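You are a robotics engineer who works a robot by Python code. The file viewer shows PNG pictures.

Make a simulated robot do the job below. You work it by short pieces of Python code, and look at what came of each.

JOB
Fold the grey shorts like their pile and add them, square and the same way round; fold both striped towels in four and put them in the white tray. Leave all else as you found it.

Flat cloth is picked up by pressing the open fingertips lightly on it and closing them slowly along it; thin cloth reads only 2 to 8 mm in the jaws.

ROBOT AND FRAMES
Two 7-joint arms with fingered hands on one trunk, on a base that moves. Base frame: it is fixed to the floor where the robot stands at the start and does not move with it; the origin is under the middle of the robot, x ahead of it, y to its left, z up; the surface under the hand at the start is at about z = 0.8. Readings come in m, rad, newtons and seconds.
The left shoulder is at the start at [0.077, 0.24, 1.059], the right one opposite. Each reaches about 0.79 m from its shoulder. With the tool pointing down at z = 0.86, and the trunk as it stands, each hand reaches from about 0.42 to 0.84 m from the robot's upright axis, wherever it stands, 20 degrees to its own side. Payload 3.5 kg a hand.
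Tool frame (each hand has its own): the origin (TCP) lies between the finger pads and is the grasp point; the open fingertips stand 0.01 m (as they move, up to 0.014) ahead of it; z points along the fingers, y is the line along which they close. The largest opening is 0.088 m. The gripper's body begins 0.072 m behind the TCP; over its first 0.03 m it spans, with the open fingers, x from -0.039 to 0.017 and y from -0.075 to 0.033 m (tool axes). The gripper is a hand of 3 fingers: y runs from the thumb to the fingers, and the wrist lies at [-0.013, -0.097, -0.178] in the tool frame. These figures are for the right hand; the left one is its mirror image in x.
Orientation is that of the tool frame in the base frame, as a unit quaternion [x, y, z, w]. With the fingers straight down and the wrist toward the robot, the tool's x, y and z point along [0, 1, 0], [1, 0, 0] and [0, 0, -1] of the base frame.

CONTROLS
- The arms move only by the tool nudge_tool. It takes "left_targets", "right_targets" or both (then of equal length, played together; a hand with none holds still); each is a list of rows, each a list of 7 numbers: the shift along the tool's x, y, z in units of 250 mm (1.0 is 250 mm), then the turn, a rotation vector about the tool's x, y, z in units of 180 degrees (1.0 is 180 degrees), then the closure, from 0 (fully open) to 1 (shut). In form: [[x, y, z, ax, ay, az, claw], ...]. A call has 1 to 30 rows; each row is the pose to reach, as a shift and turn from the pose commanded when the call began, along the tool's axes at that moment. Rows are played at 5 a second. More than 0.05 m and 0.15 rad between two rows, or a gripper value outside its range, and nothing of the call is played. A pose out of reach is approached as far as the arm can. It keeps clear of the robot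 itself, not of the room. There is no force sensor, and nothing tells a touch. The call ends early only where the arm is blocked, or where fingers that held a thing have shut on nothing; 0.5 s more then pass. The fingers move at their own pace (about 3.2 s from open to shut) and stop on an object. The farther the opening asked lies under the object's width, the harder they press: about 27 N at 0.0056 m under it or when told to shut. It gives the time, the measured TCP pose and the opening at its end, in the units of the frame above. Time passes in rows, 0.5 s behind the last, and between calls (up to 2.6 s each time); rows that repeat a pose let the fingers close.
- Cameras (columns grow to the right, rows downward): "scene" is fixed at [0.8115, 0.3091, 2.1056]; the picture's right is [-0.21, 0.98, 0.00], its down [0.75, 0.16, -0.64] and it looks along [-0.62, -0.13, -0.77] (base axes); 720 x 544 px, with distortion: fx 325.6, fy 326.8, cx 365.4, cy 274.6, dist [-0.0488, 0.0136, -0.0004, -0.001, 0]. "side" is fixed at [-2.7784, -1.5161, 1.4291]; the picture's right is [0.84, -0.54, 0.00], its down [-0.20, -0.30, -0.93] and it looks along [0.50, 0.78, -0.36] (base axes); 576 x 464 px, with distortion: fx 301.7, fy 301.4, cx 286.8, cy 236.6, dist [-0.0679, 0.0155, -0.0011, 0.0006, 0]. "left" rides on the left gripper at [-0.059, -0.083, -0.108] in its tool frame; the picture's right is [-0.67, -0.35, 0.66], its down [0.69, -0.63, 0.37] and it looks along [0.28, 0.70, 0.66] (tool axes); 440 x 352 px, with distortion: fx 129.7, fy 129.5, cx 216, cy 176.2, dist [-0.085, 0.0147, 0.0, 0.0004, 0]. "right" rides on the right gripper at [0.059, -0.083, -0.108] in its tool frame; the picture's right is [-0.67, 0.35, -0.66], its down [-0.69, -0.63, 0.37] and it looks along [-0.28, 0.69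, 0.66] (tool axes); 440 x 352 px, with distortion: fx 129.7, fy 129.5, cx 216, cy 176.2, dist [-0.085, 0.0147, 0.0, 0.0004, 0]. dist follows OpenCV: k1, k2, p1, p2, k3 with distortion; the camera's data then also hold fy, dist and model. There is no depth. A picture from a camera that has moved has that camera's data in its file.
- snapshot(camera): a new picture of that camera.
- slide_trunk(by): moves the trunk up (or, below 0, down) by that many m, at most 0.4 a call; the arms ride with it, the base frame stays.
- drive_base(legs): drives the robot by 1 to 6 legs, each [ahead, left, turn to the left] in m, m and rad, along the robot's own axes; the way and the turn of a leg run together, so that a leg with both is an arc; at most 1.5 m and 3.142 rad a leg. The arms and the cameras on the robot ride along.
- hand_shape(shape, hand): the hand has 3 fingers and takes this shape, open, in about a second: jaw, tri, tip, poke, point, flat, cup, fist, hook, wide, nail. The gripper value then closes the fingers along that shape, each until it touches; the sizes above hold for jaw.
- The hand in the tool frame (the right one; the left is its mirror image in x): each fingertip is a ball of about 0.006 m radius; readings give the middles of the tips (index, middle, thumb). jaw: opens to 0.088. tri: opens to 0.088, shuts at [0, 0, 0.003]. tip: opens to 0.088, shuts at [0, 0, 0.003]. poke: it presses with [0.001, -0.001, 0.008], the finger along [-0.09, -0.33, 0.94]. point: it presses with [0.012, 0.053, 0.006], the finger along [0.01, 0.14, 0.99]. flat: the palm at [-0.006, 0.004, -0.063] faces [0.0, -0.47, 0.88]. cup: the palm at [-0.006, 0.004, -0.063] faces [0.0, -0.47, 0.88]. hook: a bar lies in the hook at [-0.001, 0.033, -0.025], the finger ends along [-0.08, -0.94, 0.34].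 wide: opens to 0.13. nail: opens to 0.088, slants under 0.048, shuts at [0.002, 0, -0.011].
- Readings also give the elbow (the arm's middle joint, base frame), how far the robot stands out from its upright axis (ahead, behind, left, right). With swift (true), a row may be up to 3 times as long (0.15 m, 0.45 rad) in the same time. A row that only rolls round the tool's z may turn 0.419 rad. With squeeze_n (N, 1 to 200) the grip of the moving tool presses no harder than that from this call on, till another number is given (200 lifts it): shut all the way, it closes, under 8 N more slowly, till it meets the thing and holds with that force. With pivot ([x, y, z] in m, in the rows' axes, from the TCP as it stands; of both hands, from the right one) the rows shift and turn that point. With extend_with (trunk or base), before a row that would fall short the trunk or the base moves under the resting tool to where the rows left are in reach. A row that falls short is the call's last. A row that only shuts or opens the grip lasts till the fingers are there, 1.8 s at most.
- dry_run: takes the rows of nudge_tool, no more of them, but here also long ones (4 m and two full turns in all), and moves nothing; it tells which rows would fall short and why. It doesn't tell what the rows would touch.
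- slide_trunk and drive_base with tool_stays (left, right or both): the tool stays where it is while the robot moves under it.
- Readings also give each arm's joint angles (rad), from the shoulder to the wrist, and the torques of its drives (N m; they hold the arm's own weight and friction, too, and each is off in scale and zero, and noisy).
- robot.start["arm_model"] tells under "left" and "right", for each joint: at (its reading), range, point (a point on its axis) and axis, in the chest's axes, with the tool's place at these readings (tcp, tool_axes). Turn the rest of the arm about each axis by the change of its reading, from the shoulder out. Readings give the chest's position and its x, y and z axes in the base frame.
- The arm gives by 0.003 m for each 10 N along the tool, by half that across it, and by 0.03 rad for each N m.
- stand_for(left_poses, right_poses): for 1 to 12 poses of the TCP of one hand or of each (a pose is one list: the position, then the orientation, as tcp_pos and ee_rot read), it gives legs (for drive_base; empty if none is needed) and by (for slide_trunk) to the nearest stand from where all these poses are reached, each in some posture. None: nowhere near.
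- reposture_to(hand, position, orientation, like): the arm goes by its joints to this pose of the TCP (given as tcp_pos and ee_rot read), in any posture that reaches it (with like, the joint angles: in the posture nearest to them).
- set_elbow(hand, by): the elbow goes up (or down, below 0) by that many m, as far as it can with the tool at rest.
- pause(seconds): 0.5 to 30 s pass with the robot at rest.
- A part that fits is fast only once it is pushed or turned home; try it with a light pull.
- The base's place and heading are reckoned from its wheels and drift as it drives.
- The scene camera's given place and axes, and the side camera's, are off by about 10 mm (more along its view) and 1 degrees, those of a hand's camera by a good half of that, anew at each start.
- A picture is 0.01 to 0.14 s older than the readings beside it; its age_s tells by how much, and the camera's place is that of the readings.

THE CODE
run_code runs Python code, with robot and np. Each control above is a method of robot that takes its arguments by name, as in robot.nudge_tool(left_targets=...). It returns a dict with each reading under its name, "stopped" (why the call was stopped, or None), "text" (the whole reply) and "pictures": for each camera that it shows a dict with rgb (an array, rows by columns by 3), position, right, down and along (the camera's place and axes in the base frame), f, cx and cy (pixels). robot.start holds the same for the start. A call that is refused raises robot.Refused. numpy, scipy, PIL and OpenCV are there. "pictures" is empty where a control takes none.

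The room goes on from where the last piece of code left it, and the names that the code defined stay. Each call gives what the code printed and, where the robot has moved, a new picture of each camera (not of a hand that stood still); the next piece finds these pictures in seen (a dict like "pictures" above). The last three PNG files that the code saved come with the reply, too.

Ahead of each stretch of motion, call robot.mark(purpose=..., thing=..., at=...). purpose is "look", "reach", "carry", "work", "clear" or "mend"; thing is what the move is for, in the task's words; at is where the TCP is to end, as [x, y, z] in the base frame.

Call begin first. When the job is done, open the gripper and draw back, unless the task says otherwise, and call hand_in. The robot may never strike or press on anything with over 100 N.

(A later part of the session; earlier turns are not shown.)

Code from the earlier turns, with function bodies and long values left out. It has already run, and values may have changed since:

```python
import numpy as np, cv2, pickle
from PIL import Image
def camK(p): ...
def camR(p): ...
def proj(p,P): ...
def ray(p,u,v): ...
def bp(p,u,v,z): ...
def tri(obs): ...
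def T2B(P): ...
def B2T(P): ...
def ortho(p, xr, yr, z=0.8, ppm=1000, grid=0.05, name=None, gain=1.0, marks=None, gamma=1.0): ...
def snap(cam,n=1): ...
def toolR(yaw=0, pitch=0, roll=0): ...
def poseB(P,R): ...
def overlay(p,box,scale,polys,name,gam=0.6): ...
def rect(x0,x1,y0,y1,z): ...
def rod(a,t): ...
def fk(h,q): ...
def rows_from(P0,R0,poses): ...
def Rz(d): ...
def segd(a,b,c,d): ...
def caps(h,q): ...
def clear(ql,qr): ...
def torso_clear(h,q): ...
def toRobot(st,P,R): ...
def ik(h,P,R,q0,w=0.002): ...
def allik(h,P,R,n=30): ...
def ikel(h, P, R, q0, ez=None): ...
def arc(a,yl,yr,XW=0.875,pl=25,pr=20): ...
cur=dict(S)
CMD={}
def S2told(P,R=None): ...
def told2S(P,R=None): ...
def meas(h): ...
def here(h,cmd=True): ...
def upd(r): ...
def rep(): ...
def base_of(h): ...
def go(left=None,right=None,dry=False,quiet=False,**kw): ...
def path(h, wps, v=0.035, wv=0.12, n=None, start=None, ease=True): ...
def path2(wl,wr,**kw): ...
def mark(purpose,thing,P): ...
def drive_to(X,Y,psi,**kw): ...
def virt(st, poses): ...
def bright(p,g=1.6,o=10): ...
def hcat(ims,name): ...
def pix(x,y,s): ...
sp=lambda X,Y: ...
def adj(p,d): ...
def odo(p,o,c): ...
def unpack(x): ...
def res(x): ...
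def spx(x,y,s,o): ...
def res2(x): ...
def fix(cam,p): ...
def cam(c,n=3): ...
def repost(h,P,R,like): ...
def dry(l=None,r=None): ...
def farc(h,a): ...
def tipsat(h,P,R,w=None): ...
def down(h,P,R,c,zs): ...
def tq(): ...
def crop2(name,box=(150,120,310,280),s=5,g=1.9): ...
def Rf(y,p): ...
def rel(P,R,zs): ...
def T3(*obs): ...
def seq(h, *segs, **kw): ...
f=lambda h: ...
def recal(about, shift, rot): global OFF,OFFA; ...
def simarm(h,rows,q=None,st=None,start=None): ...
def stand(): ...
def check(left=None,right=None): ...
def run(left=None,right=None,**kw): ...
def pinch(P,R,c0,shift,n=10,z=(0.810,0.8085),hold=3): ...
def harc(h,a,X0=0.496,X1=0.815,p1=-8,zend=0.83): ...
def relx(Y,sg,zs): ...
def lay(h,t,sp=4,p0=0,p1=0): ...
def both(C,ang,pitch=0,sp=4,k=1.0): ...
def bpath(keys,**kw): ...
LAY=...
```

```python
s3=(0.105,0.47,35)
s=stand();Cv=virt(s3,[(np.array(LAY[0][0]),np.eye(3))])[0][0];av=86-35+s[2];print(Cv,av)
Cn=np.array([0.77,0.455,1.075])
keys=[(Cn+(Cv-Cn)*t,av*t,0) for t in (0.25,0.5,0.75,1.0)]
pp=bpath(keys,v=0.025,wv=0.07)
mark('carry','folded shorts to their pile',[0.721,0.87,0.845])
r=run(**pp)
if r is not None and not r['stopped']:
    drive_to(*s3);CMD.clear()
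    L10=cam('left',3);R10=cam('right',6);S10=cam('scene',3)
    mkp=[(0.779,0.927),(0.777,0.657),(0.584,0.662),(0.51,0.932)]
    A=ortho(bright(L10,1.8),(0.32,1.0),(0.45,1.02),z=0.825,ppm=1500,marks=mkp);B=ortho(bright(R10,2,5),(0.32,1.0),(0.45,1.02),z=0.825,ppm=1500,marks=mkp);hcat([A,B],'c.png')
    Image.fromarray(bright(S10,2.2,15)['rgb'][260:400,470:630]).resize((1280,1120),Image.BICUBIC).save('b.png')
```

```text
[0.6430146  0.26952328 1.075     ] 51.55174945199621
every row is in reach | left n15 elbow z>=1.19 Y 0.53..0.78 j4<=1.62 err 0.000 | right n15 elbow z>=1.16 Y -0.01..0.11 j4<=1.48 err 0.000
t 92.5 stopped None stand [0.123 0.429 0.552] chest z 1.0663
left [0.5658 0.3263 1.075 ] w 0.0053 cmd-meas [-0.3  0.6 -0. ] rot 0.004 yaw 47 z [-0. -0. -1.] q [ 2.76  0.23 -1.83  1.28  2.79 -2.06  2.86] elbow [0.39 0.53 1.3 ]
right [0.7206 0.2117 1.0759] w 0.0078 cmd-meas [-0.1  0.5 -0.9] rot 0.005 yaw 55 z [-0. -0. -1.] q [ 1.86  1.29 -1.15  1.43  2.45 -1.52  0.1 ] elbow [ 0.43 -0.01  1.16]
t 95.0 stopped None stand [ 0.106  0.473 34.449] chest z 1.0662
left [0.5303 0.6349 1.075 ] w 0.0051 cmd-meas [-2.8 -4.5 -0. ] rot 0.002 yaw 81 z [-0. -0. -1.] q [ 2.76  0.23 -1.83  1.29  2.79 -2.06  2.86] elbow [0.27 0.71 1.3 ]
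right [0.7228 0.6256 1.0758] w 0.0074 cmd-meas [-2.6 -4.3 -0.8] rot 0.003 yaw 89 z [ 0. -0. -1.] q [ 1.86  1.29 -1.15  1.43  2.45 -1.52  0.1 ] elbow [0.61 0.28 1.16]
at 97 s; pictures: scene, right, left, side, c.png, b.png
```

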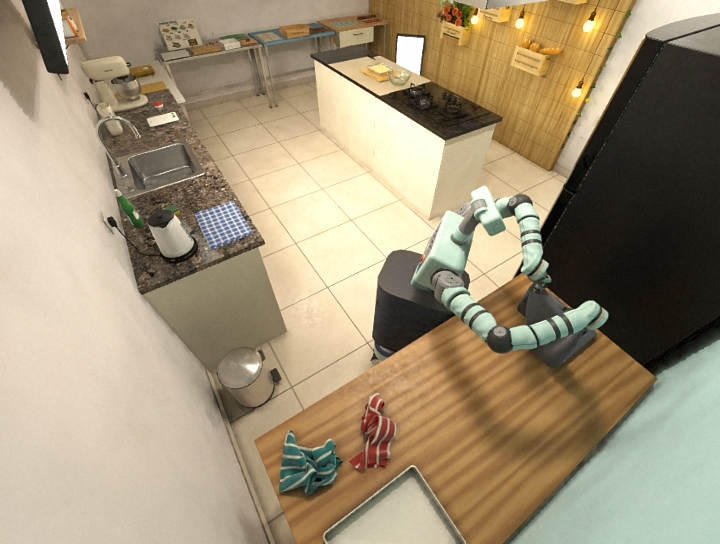

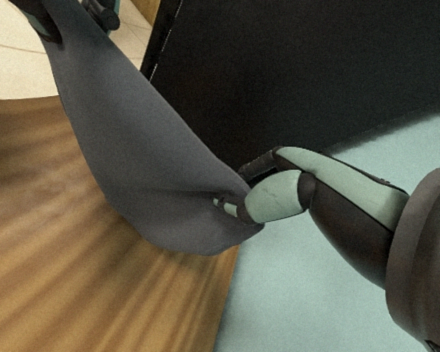

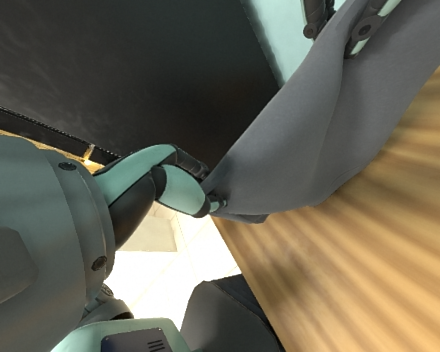

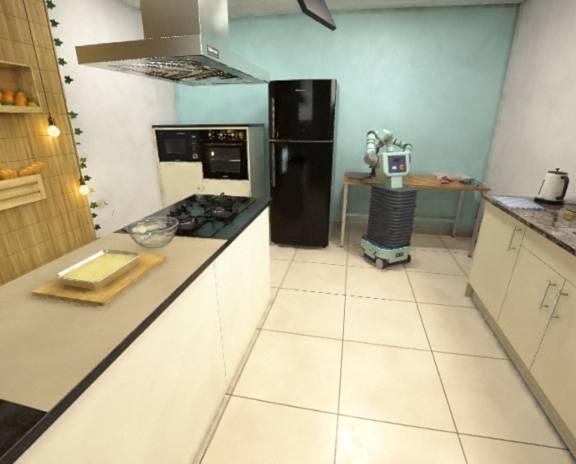

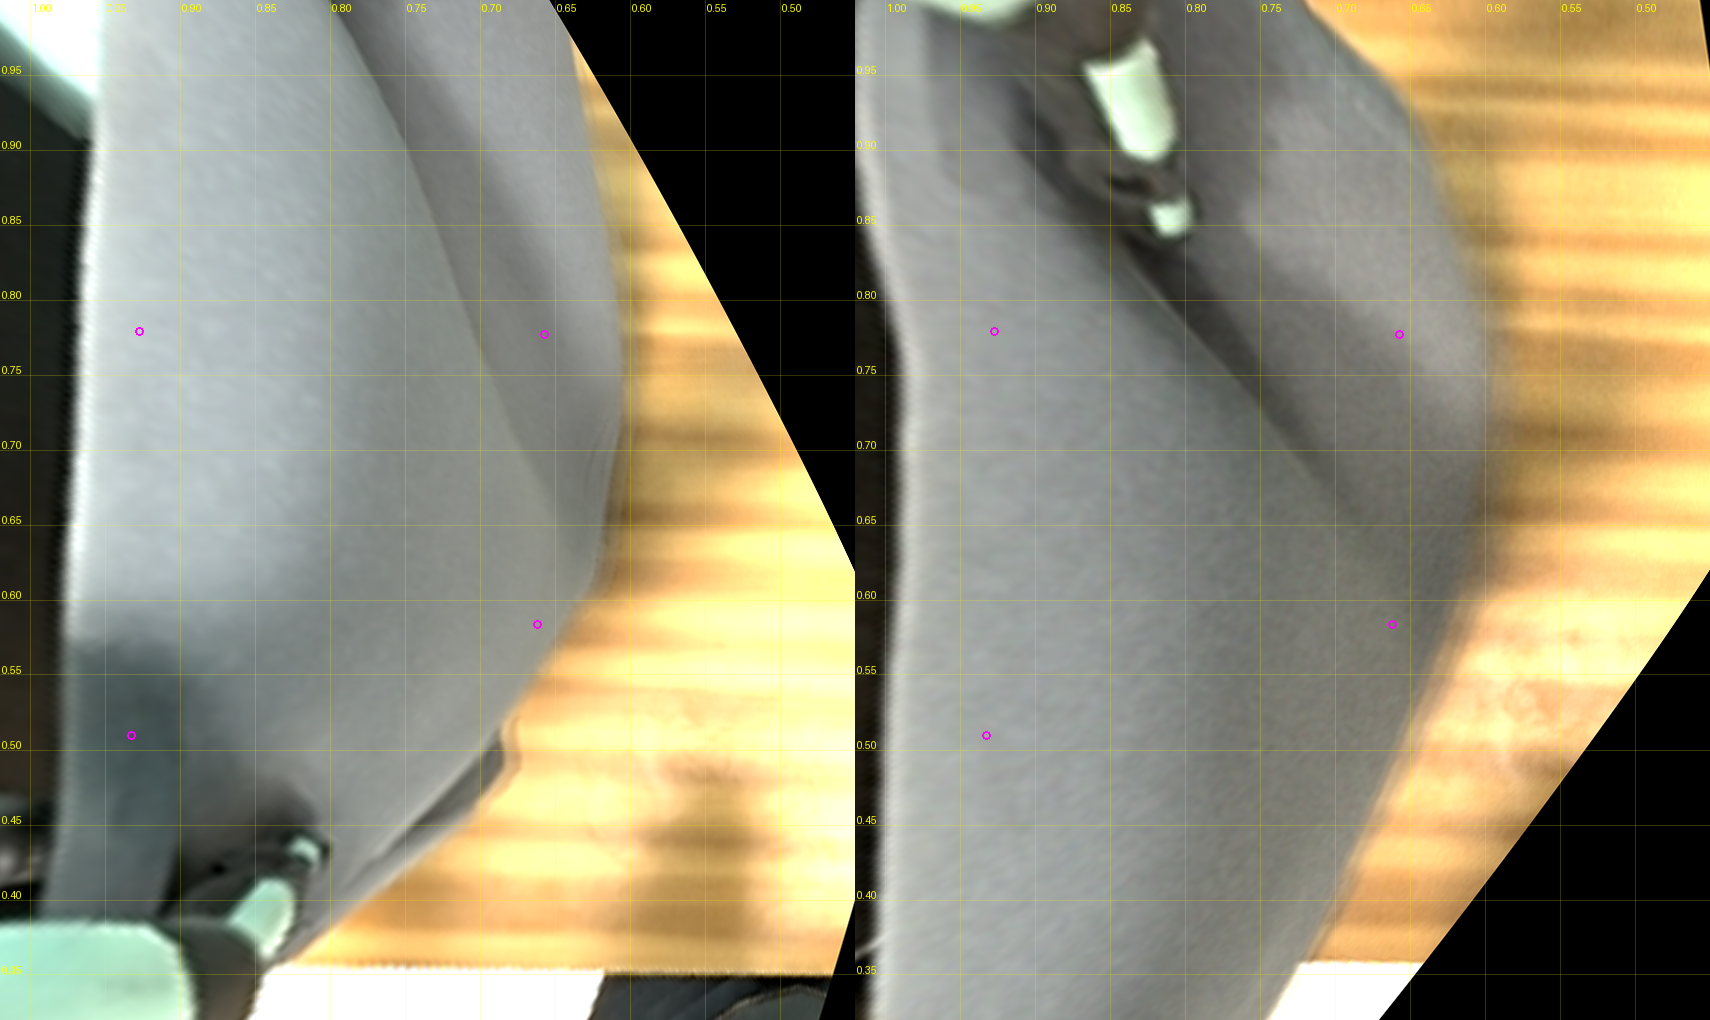

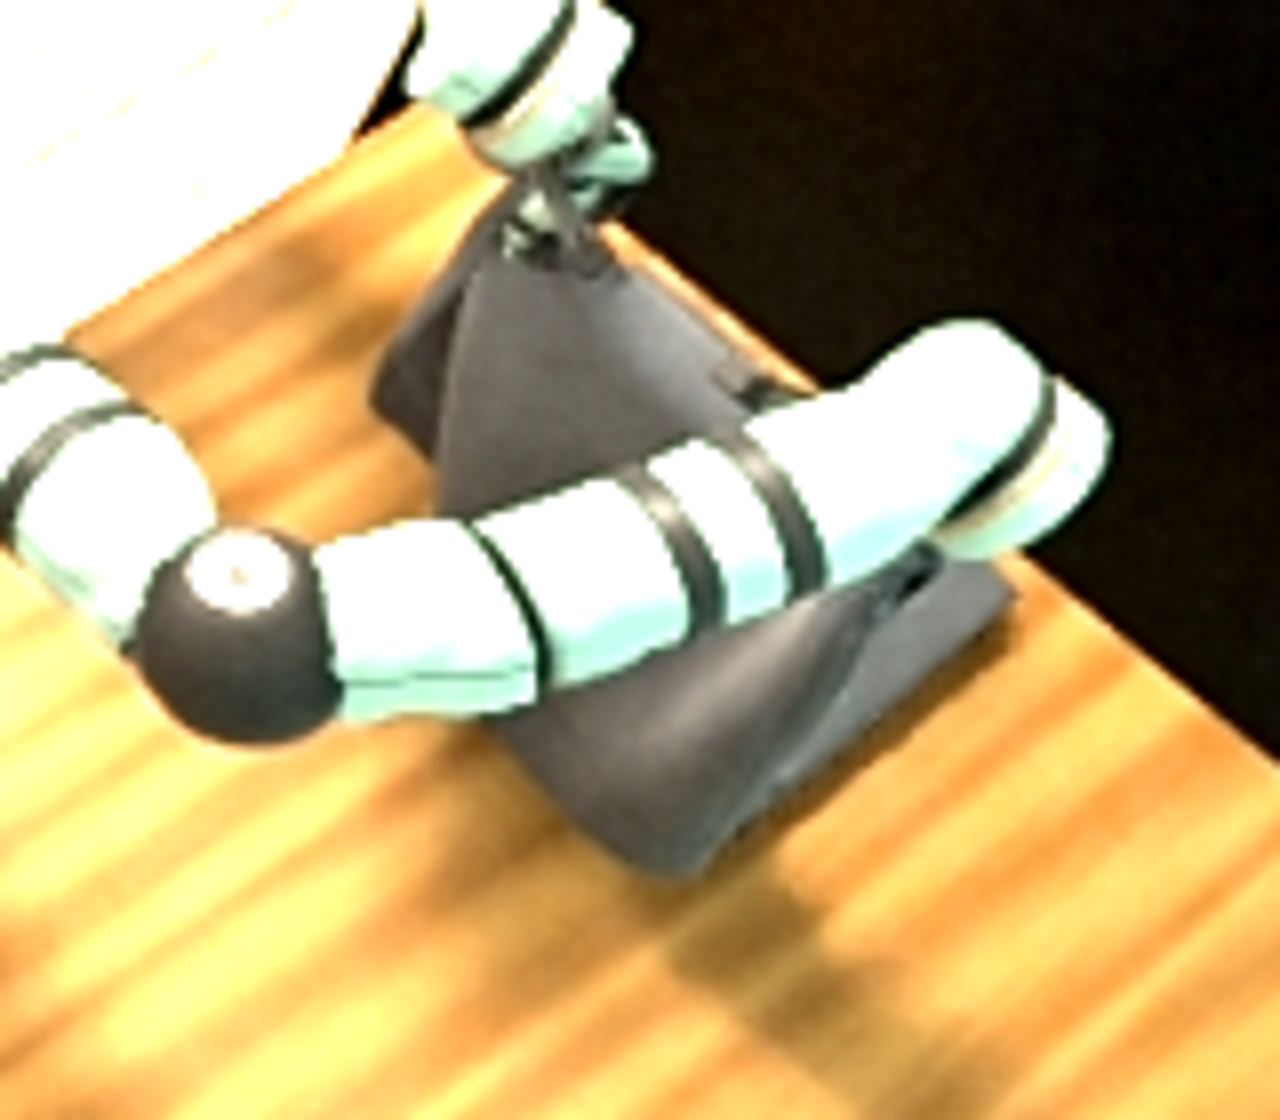

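```python
mark('carry','folded shorts onto their pile',[0.721,0.87,0.845])
pp=bpath([([0.6245,0.667,1.048],86,0),([0.6245,0.703,0.99],86,0),([0.6245,0.765,0.925],86,0)],v=0.017)
r=run(**pp)
L10=cam('left',2);R10=cam('right',4);S10=cam('scene',2)
A=ortho(bright(L10,1.8),(0.32,1.0),(0.45,1.02),z=0.825,ppm=1500,marks=mkp);B=ortho(bright(R10,2,5),(0.32,1.0),(0.45,1.02),z=0.825,ppm=1500,marks=mkp);hcat([A,B],'c.png')
def tipsW(h):
    P,R=here(h,False);return T2B(P+np.array(cur[h+'_fingertips'])@R.T)
overlay(bright(S10,1.5,5)|{'f32':S10['f32']*1.4},(480,260,630,390),9,[([p],'red') for h in('left','right') for p in tipsW(h)]+[(T2B([[a,b,.825] for a,b in mkp+mkp[:1]]),'magenta')],'b.png',0.8)
```

```text
every row is in reach | left n14 elbow z>=1.24 Y 0.72..0.83 j4<=1.65 err 0.000 | right n14 elbow z>=1.09 Y 0.29..0.40 j4<=1.42 err 0.000
t 100.1 stopped None stand [ 0.106  0.474 34.432] chest z 1.0664
left [0.5284 0.7685 0.9244] w 0.0051 cmd-meas [-0.3 -0.1  0.6] rot 0.004 yaw 82 z [-0.  0. -1.] q [ 2.42  0.44 -1.96  1.65  2.24 -1.71  2.88] elbow [0.3  0.82 1.24]
right [0.7214 0.7609 0.9247] w 0.0074 cmd-meas [-0.5  0.6  0.3] rot 0.002 yaw 90 z [ 0.  0. -1.] q [ 1.68  0.87 -1.19  1.2   2.11 -1.2  -0.01] elbow [0.62 0.4  1.09]
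at 100 s; pictures: scene, right, left, side, c.png, b.png
```

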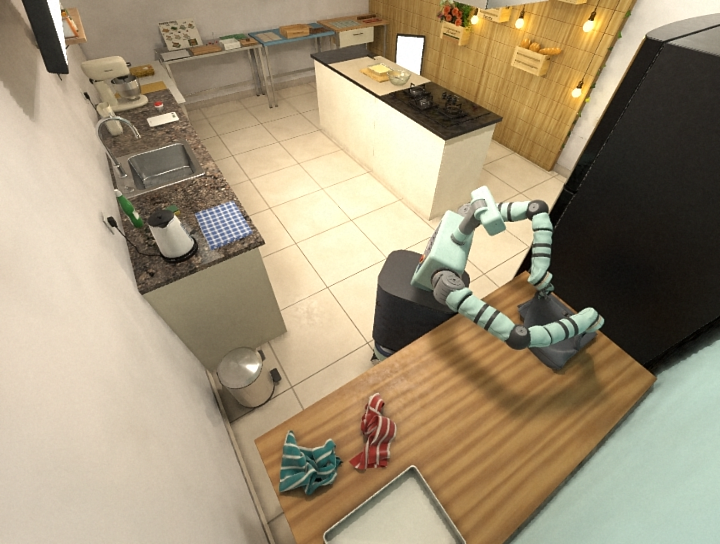

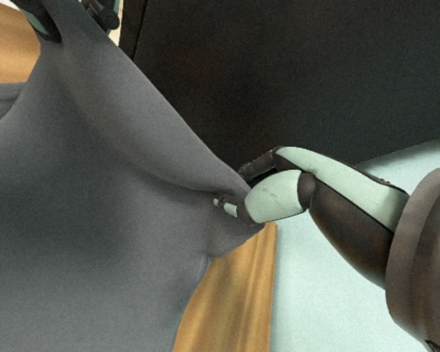

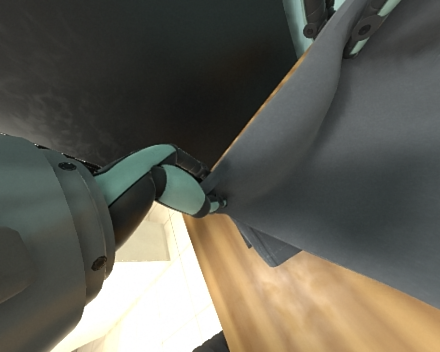

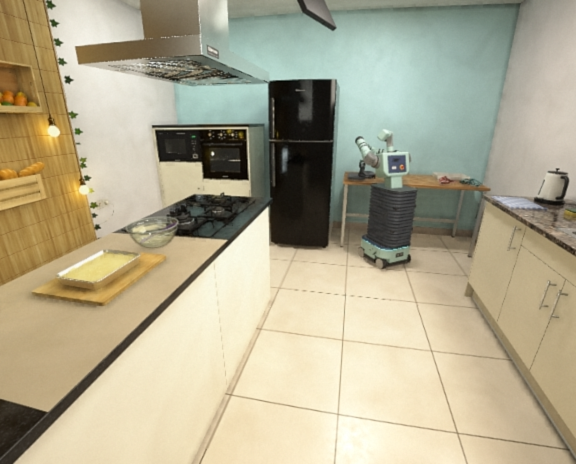

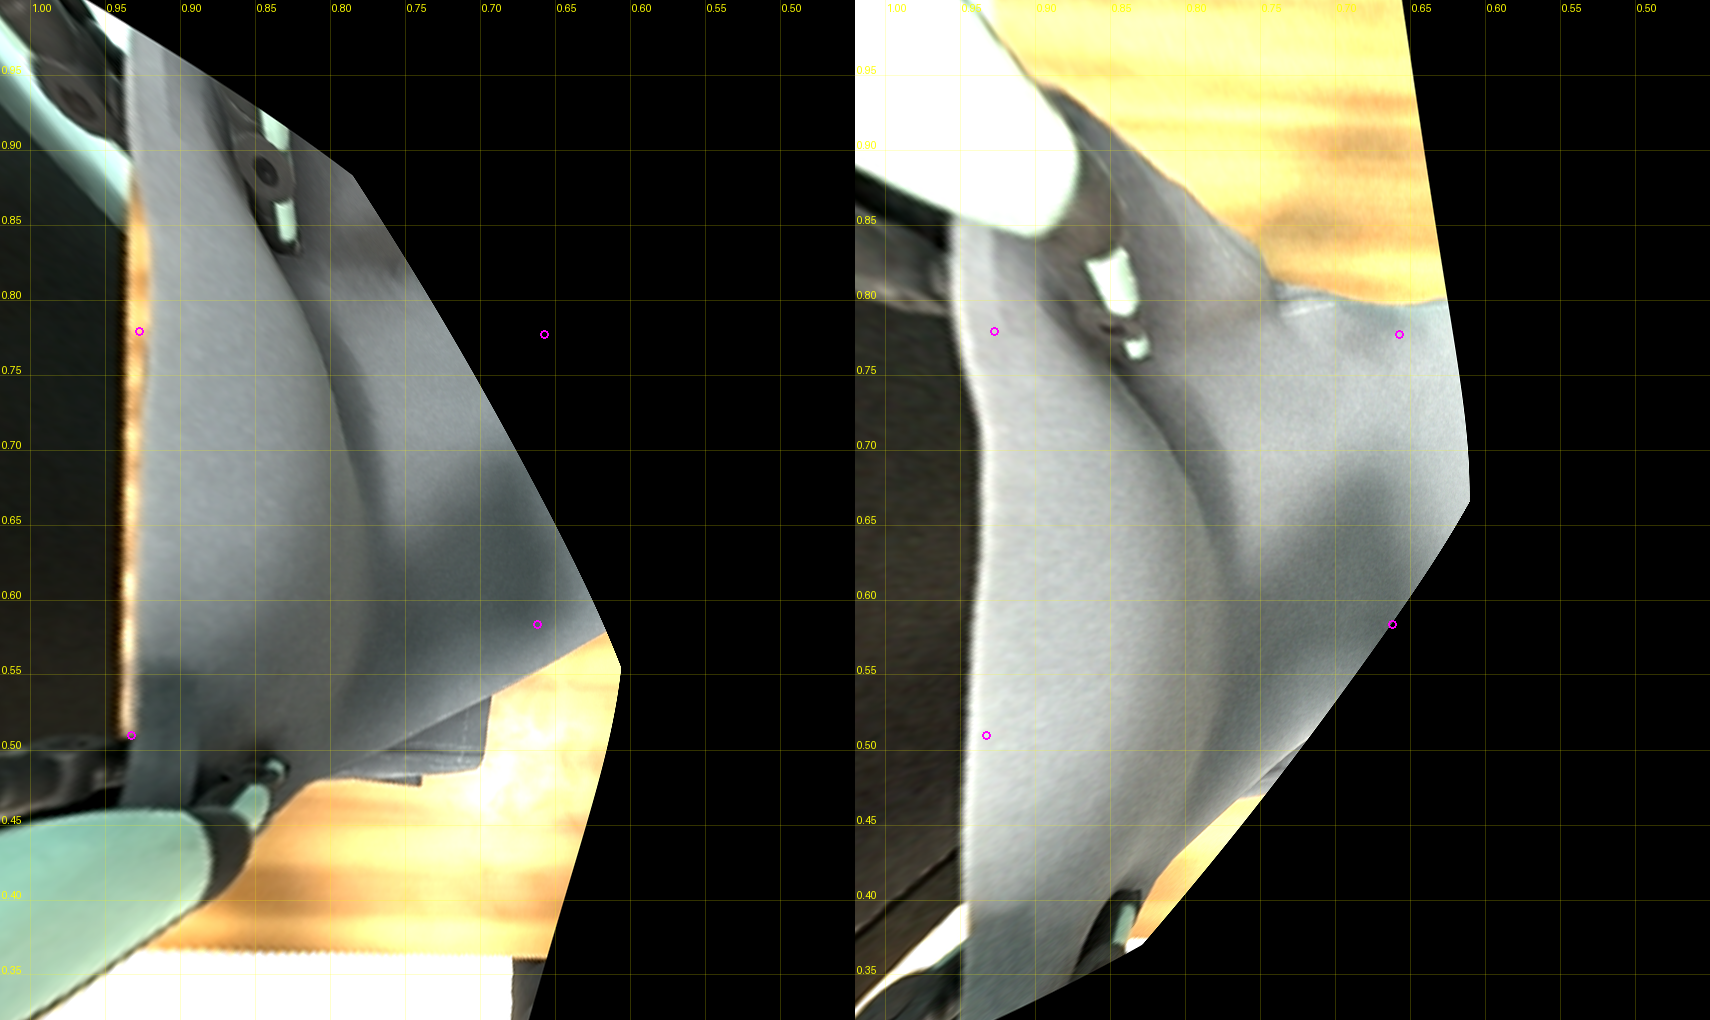

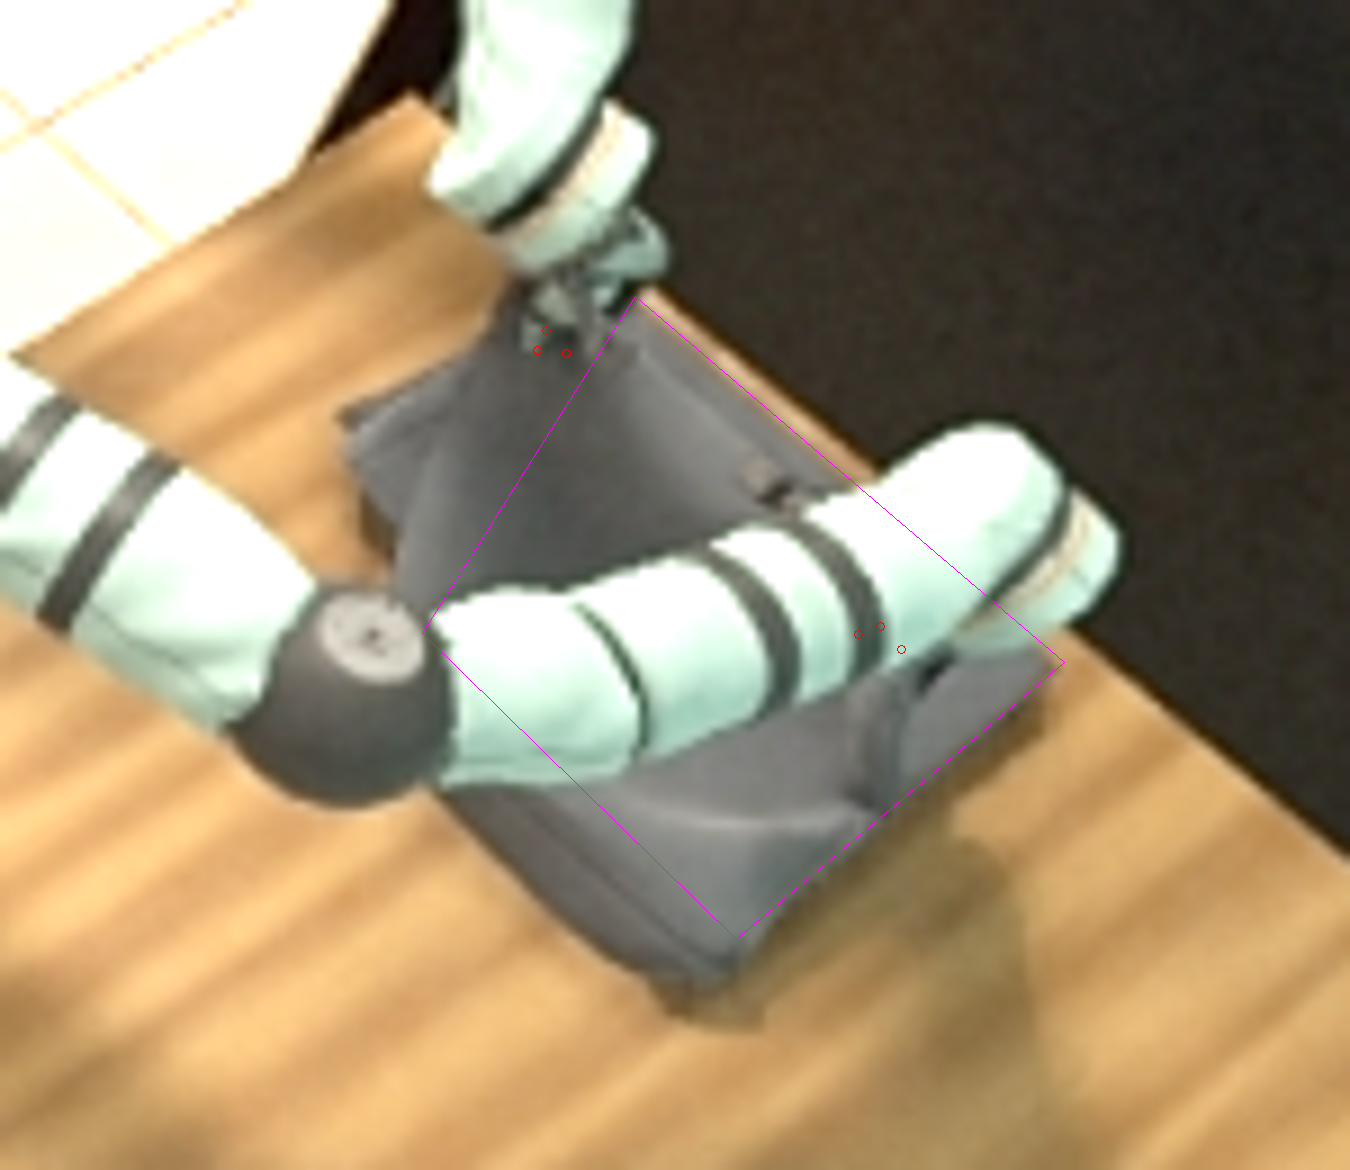

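```python
END=[([0.6245,0.765,0.925],86,0),([0.6245,0.82,0.878],86,0),([0.6245,0.86,0.853],86,0),([0.6245,0.88,0.848],86,0),([0.6245,0.935,0.85],86,0),([0.6245,0.93,0.90],86,0)]
for s3,p1 in ((tuple(stand()),0),(tuple(stand()),15),((0.105,0.52,38),0),((0.105,0.54,38),0),((0.105,0.56,35),0),((0.105,0.53,42),0)):
    W=[both(k[0],k[1],p1*min(1,i/3)) for i,k in enumerate(END)]
    print(np.round(s3,3),p1,end=' ');check(virt(s3,[w[0] for w in W]),virt(s3,[w[1] for w in W]))
```

```text
[ 0.106  0.474 34.432] 0 right hand would fall short: row 4, 5, 6 (row 4: the arm is stretched; short by 0.015 m and 0.0 rad | left n6 elbow z>=1.18 Y 0.83..0.93 j4<=1.67 err 0.000 | right n6 elbow z>=1.04 Y 0.40..0.58 j4<=1.19 err 0.041
[ 0.106  0.474 34.432] 15 right hand would fall short: row 5, 6 (row 5: the arm is stretched; short by 0.032 m and 0.0 rad | left n6 elbow z>=1.19 Y 0.83..0.88 j4<=1.68 err 0.000 | right n6 elbow z>=1.01 Y 0.40..0.57 j4<=1.19 err 0.016
[ 0.105  0.52  38.   ] 0 right hand would fall short: row 5 (row 5: the arm is stretched; short by 0.003 m and 0.0 rad; another posture of the arm reaches the last pose | left n6 elbow z>=1.18 Y 0.77..0.88 j4<=1.58 err 0.000 | right n6 elbow z>=1.04 Y 0.31..0.53 j4<=1.45 err 0.000
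[ 0.105  0.54  38.   ] 0 every row is in reach | left n6 elbow z>=1.18 Y 0.76..0.87 j4<=1.57 err 0.000 | right n6 elbow z>=1.04 Y 0.30..0.49 j4<=1.51 err 0.000
[ 0.105  0.56  35.   ] 0 every row is in reach | left n6 elbow z>=1.19 Y 0.76..0.88 j4<=1.65 err 0.000 | right n6 elbow z>=1.04 Y 0.31..0.50 j4<=1.50 err 0.000
[ 0.105  0.53  42.   ] 0 every row is in reach | left n6 elbow z>=1.17 Y 0.74..0.86 j4<=1.48 err 0.000 | right n6 elbow z>=1.04 Y 0.27..0.45 j4<=1.57 err 0.000
at 100 s; pictures: scene, side
```

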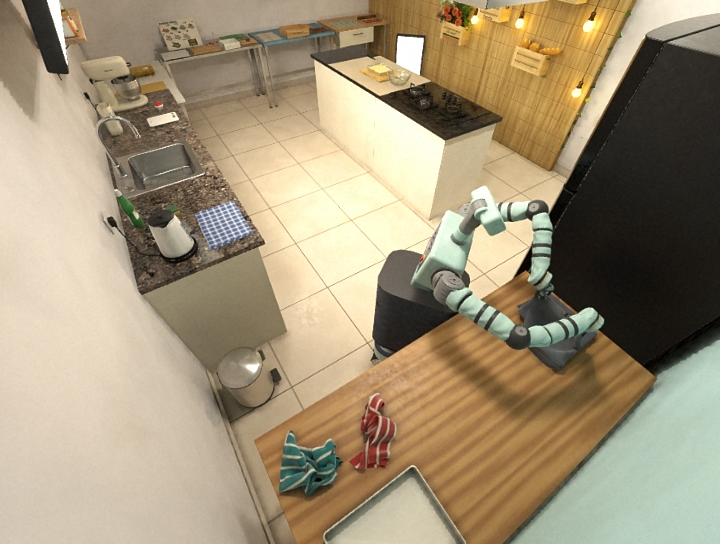

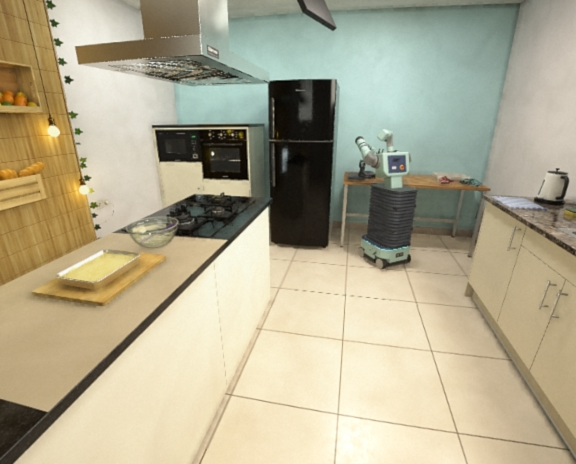

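```python
mark('carry','folded shorts onto their pile',[0.721,0.87,0.845])
drive_to(0.105,0.555,36,tool_stays='both');CMD.clear()
pp=bpath([([0.6245,0.81,0.878],86,0),([0.6245,0.845,0.856],86,0),([0.6245,0.868,0.852],86,0)],v=0.016)
r=run(**pp)
L10=cam('left',2);R10=cam('right',4);S10=cam('scene',2)
A=ortho(bright(L10,1.8),(0.32,0.9),(0.6,1.02),z=0.825,ppm=2000,marks=mkp);B=ortho(bright(R10,2,5),(0.52,1.1),(0.6,1.02),z=0.825,ppm=2000,marks=mkp);hcat([A,B],'c.png')
overlay(S10|{'f32':S10['f32']*1.4},(480,260,630,390),9,[([p],'red') for h in('left','right') for p in tipsW(h)]+[(T2B([[a,b,.825] for a,b in mkp+mkp[:1]]),'magenta')],'b.png',0.8)
```

```text
t 102.8 stopped None stand [ 0.104  0.556 36.003] chest z 1.0665
left [0.5278 0.7696 0.9252] w 0.0051 cmd-meas [ 0.3 -1.2 -0.2] rot 0.005 yaw 82 z [ 0.  0. -1.] q [ 2.5   0.21 -1.91  1.52  2.39 -1.75  2.96] elbow [0.31 0.84 1.24]
right [0.7203 0.7622 0.9254] w 0.0074 cmd-meas [ 0.6 -0.6 -0.4] rot 0.005 yaw 90 z [ 0. -0. -1.] q [ 1.58  1.19 -1.18  1.51  2.14 -1.15  0.  ] elbow [0.63 0.4  1.1 ]
every row is in reach | left n10 elbow z>=1.20 Y 0.85..0.92 j4<=1.61 err 0.000 | right n10 elbow z>=1.05 Y 0.40..0.50 j4<=1.51 err 0.000
t 105.2 stopped None stand [ 0.103  0.556 35.992] chest z 1.0666
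left [0.5281 0.8712 0.8529] w 0.005 cmd-meas [ 0.   0.2 -0.9] rot 0.005 yaw 82 z [ 0. -0. -1.] q [ 2.29  0.36 -2.04  1.6   2.08 -1.58  2.88] elbow [0.31 0.91 1.2 ]
right [0.7207 0.8642 0.8529] w 0.0074 cmd-meas [ 0.2  0.3 -0.9] rot 0.007 yaw 90 z [ 0.   -0.01 -1.  ] q [ 1.57  0.8  -1.2   1.12  2.01 -1.07 -0.08] elbow [0.62 0.5  1.05]
at 106 s; pictures: scene, right, left, side, c.png, b.png
```

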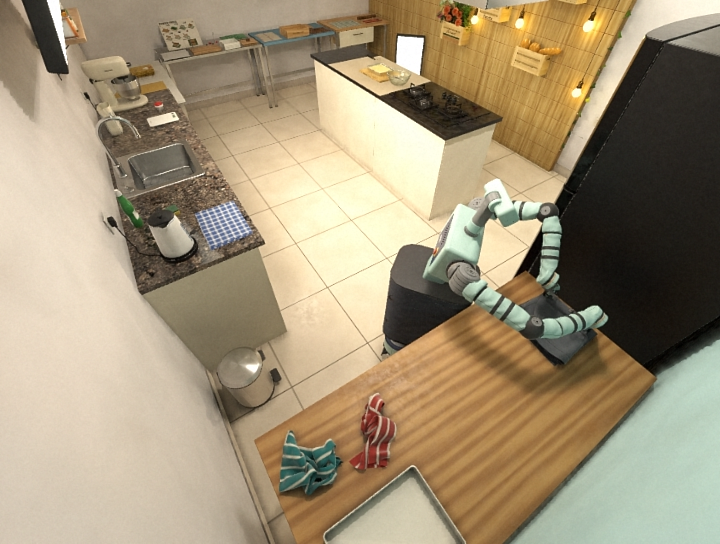

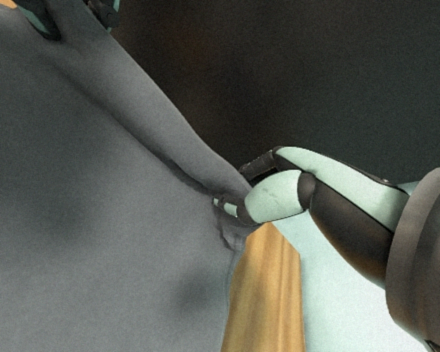

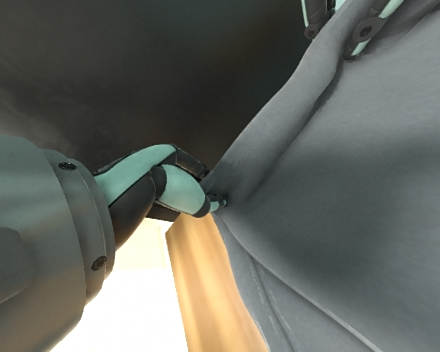

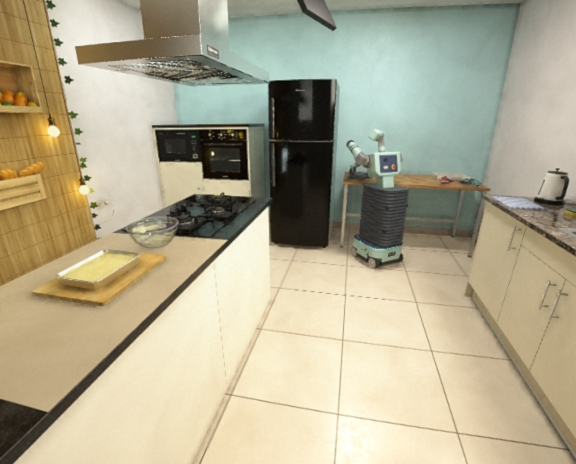

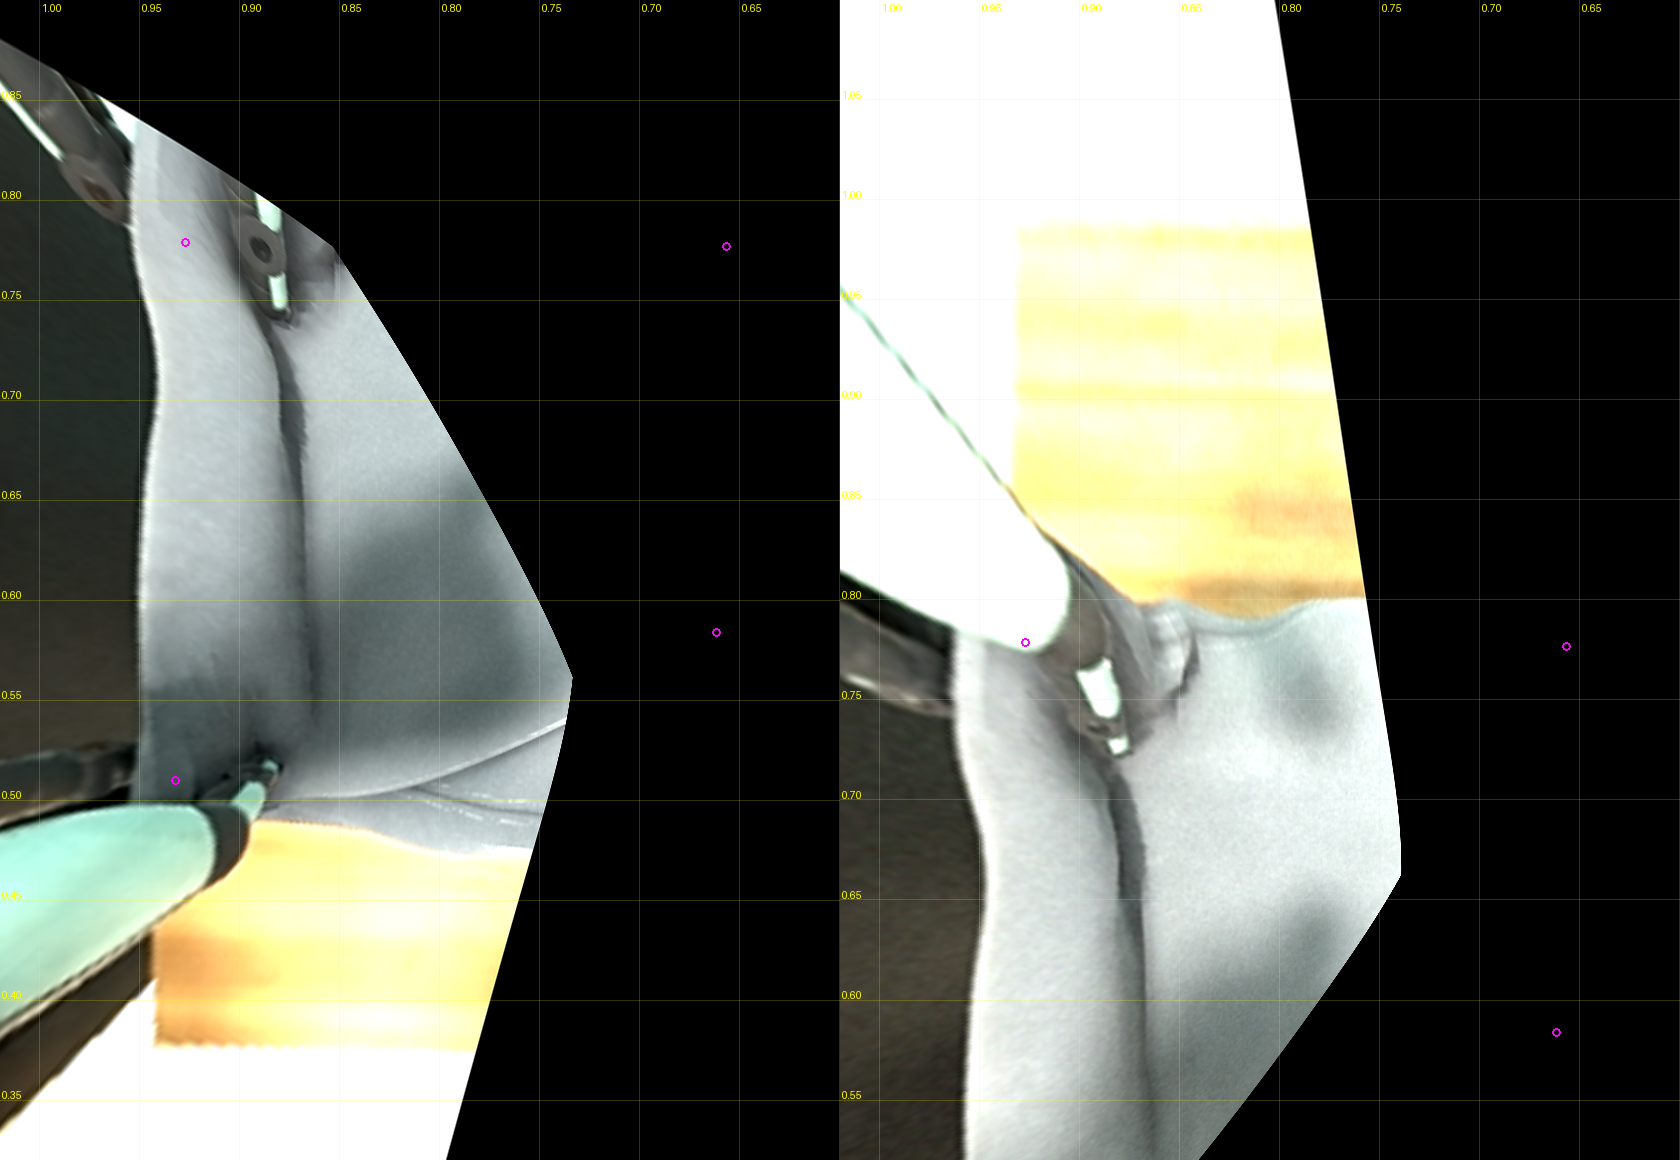

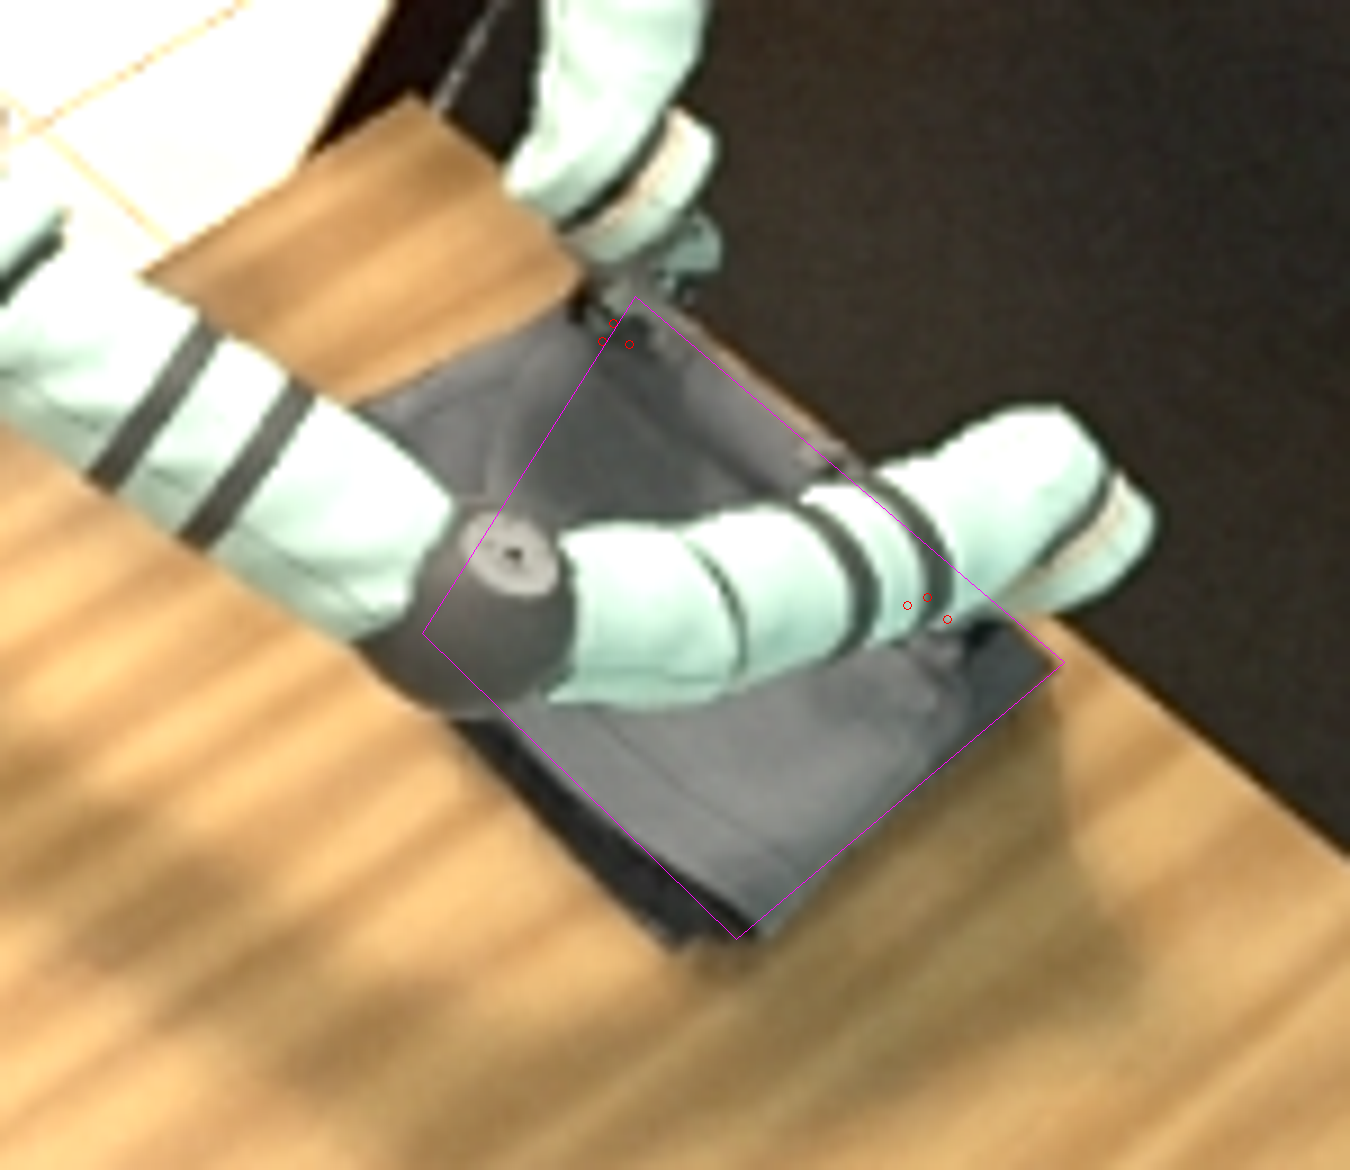

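```python
def bothc(C,ang,pitch,c):
    a,b=both(C,ang,pitch);return (a[0],a[1],c),(b[0],b[1],c)
ks=[(.872,.851,1),(.875,.851,.9),(.879,.852,.8),(.884,.853,.7),(.889,.854,.6),(.894,.855,.5),(.901,.857,.45),(.912,.860,.45),(.922,.865,.45),(.926,.88,.45),(.92,.905,.45),(.90,.935,.45)]
W=[bothc([0.621,y,z],86,0,c) for y,z,c in ks]
mark('clear','folded shorts',W[-1][0][0])
r=run([w[0] for w in W],[w[1] for w in W])
crop2('a.png',box=(140,60,440,352),s=3)
S10=cam('scene',2)
overlay(S10|{'f32':S10['f32']*1.4},(480,260,630,390),9,[(T2B([[a,b,.825] for a,b in mkp+mkp[:1]]),'magenta')],'b.png',0.8)
```

```text
every row is in reach | left n12 elbow z>=1.20 Y 0.92..0.95 j4<=1.64 err 0.000 | right n12 elbow z>=1.04 Y 0.51..0.57 j4<=1.13 err 0.000
t 109.5 stopped None stand [ 0.104  0.558 36.003] chest z 1.0666
left [0.5247 0.9053 0.9338] w 0.0483 cmd-meas [-0.1 -1.8  1.2] rot 0.005 yaw 82 z [ 0. -0. -1.] q [ 2.42  0.52 -2.01  1.63  2.18 -1.65  2.75] elbow [0.27 0.93 1.25]
right [0.7178 0.8986 0.9343] w 0.0486 cmd-meas [-0.4 -2.   0.7] rot 0.005 yaw 90 z [ 0. -0. -1.] q [ 1.74  0.73 -1.2   0.98  2.12 -1.23 -0.03] elbow [0.61 0.54 1.09]
at 110 s; pictures: scene, right, left, side, a.png, b.png
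```

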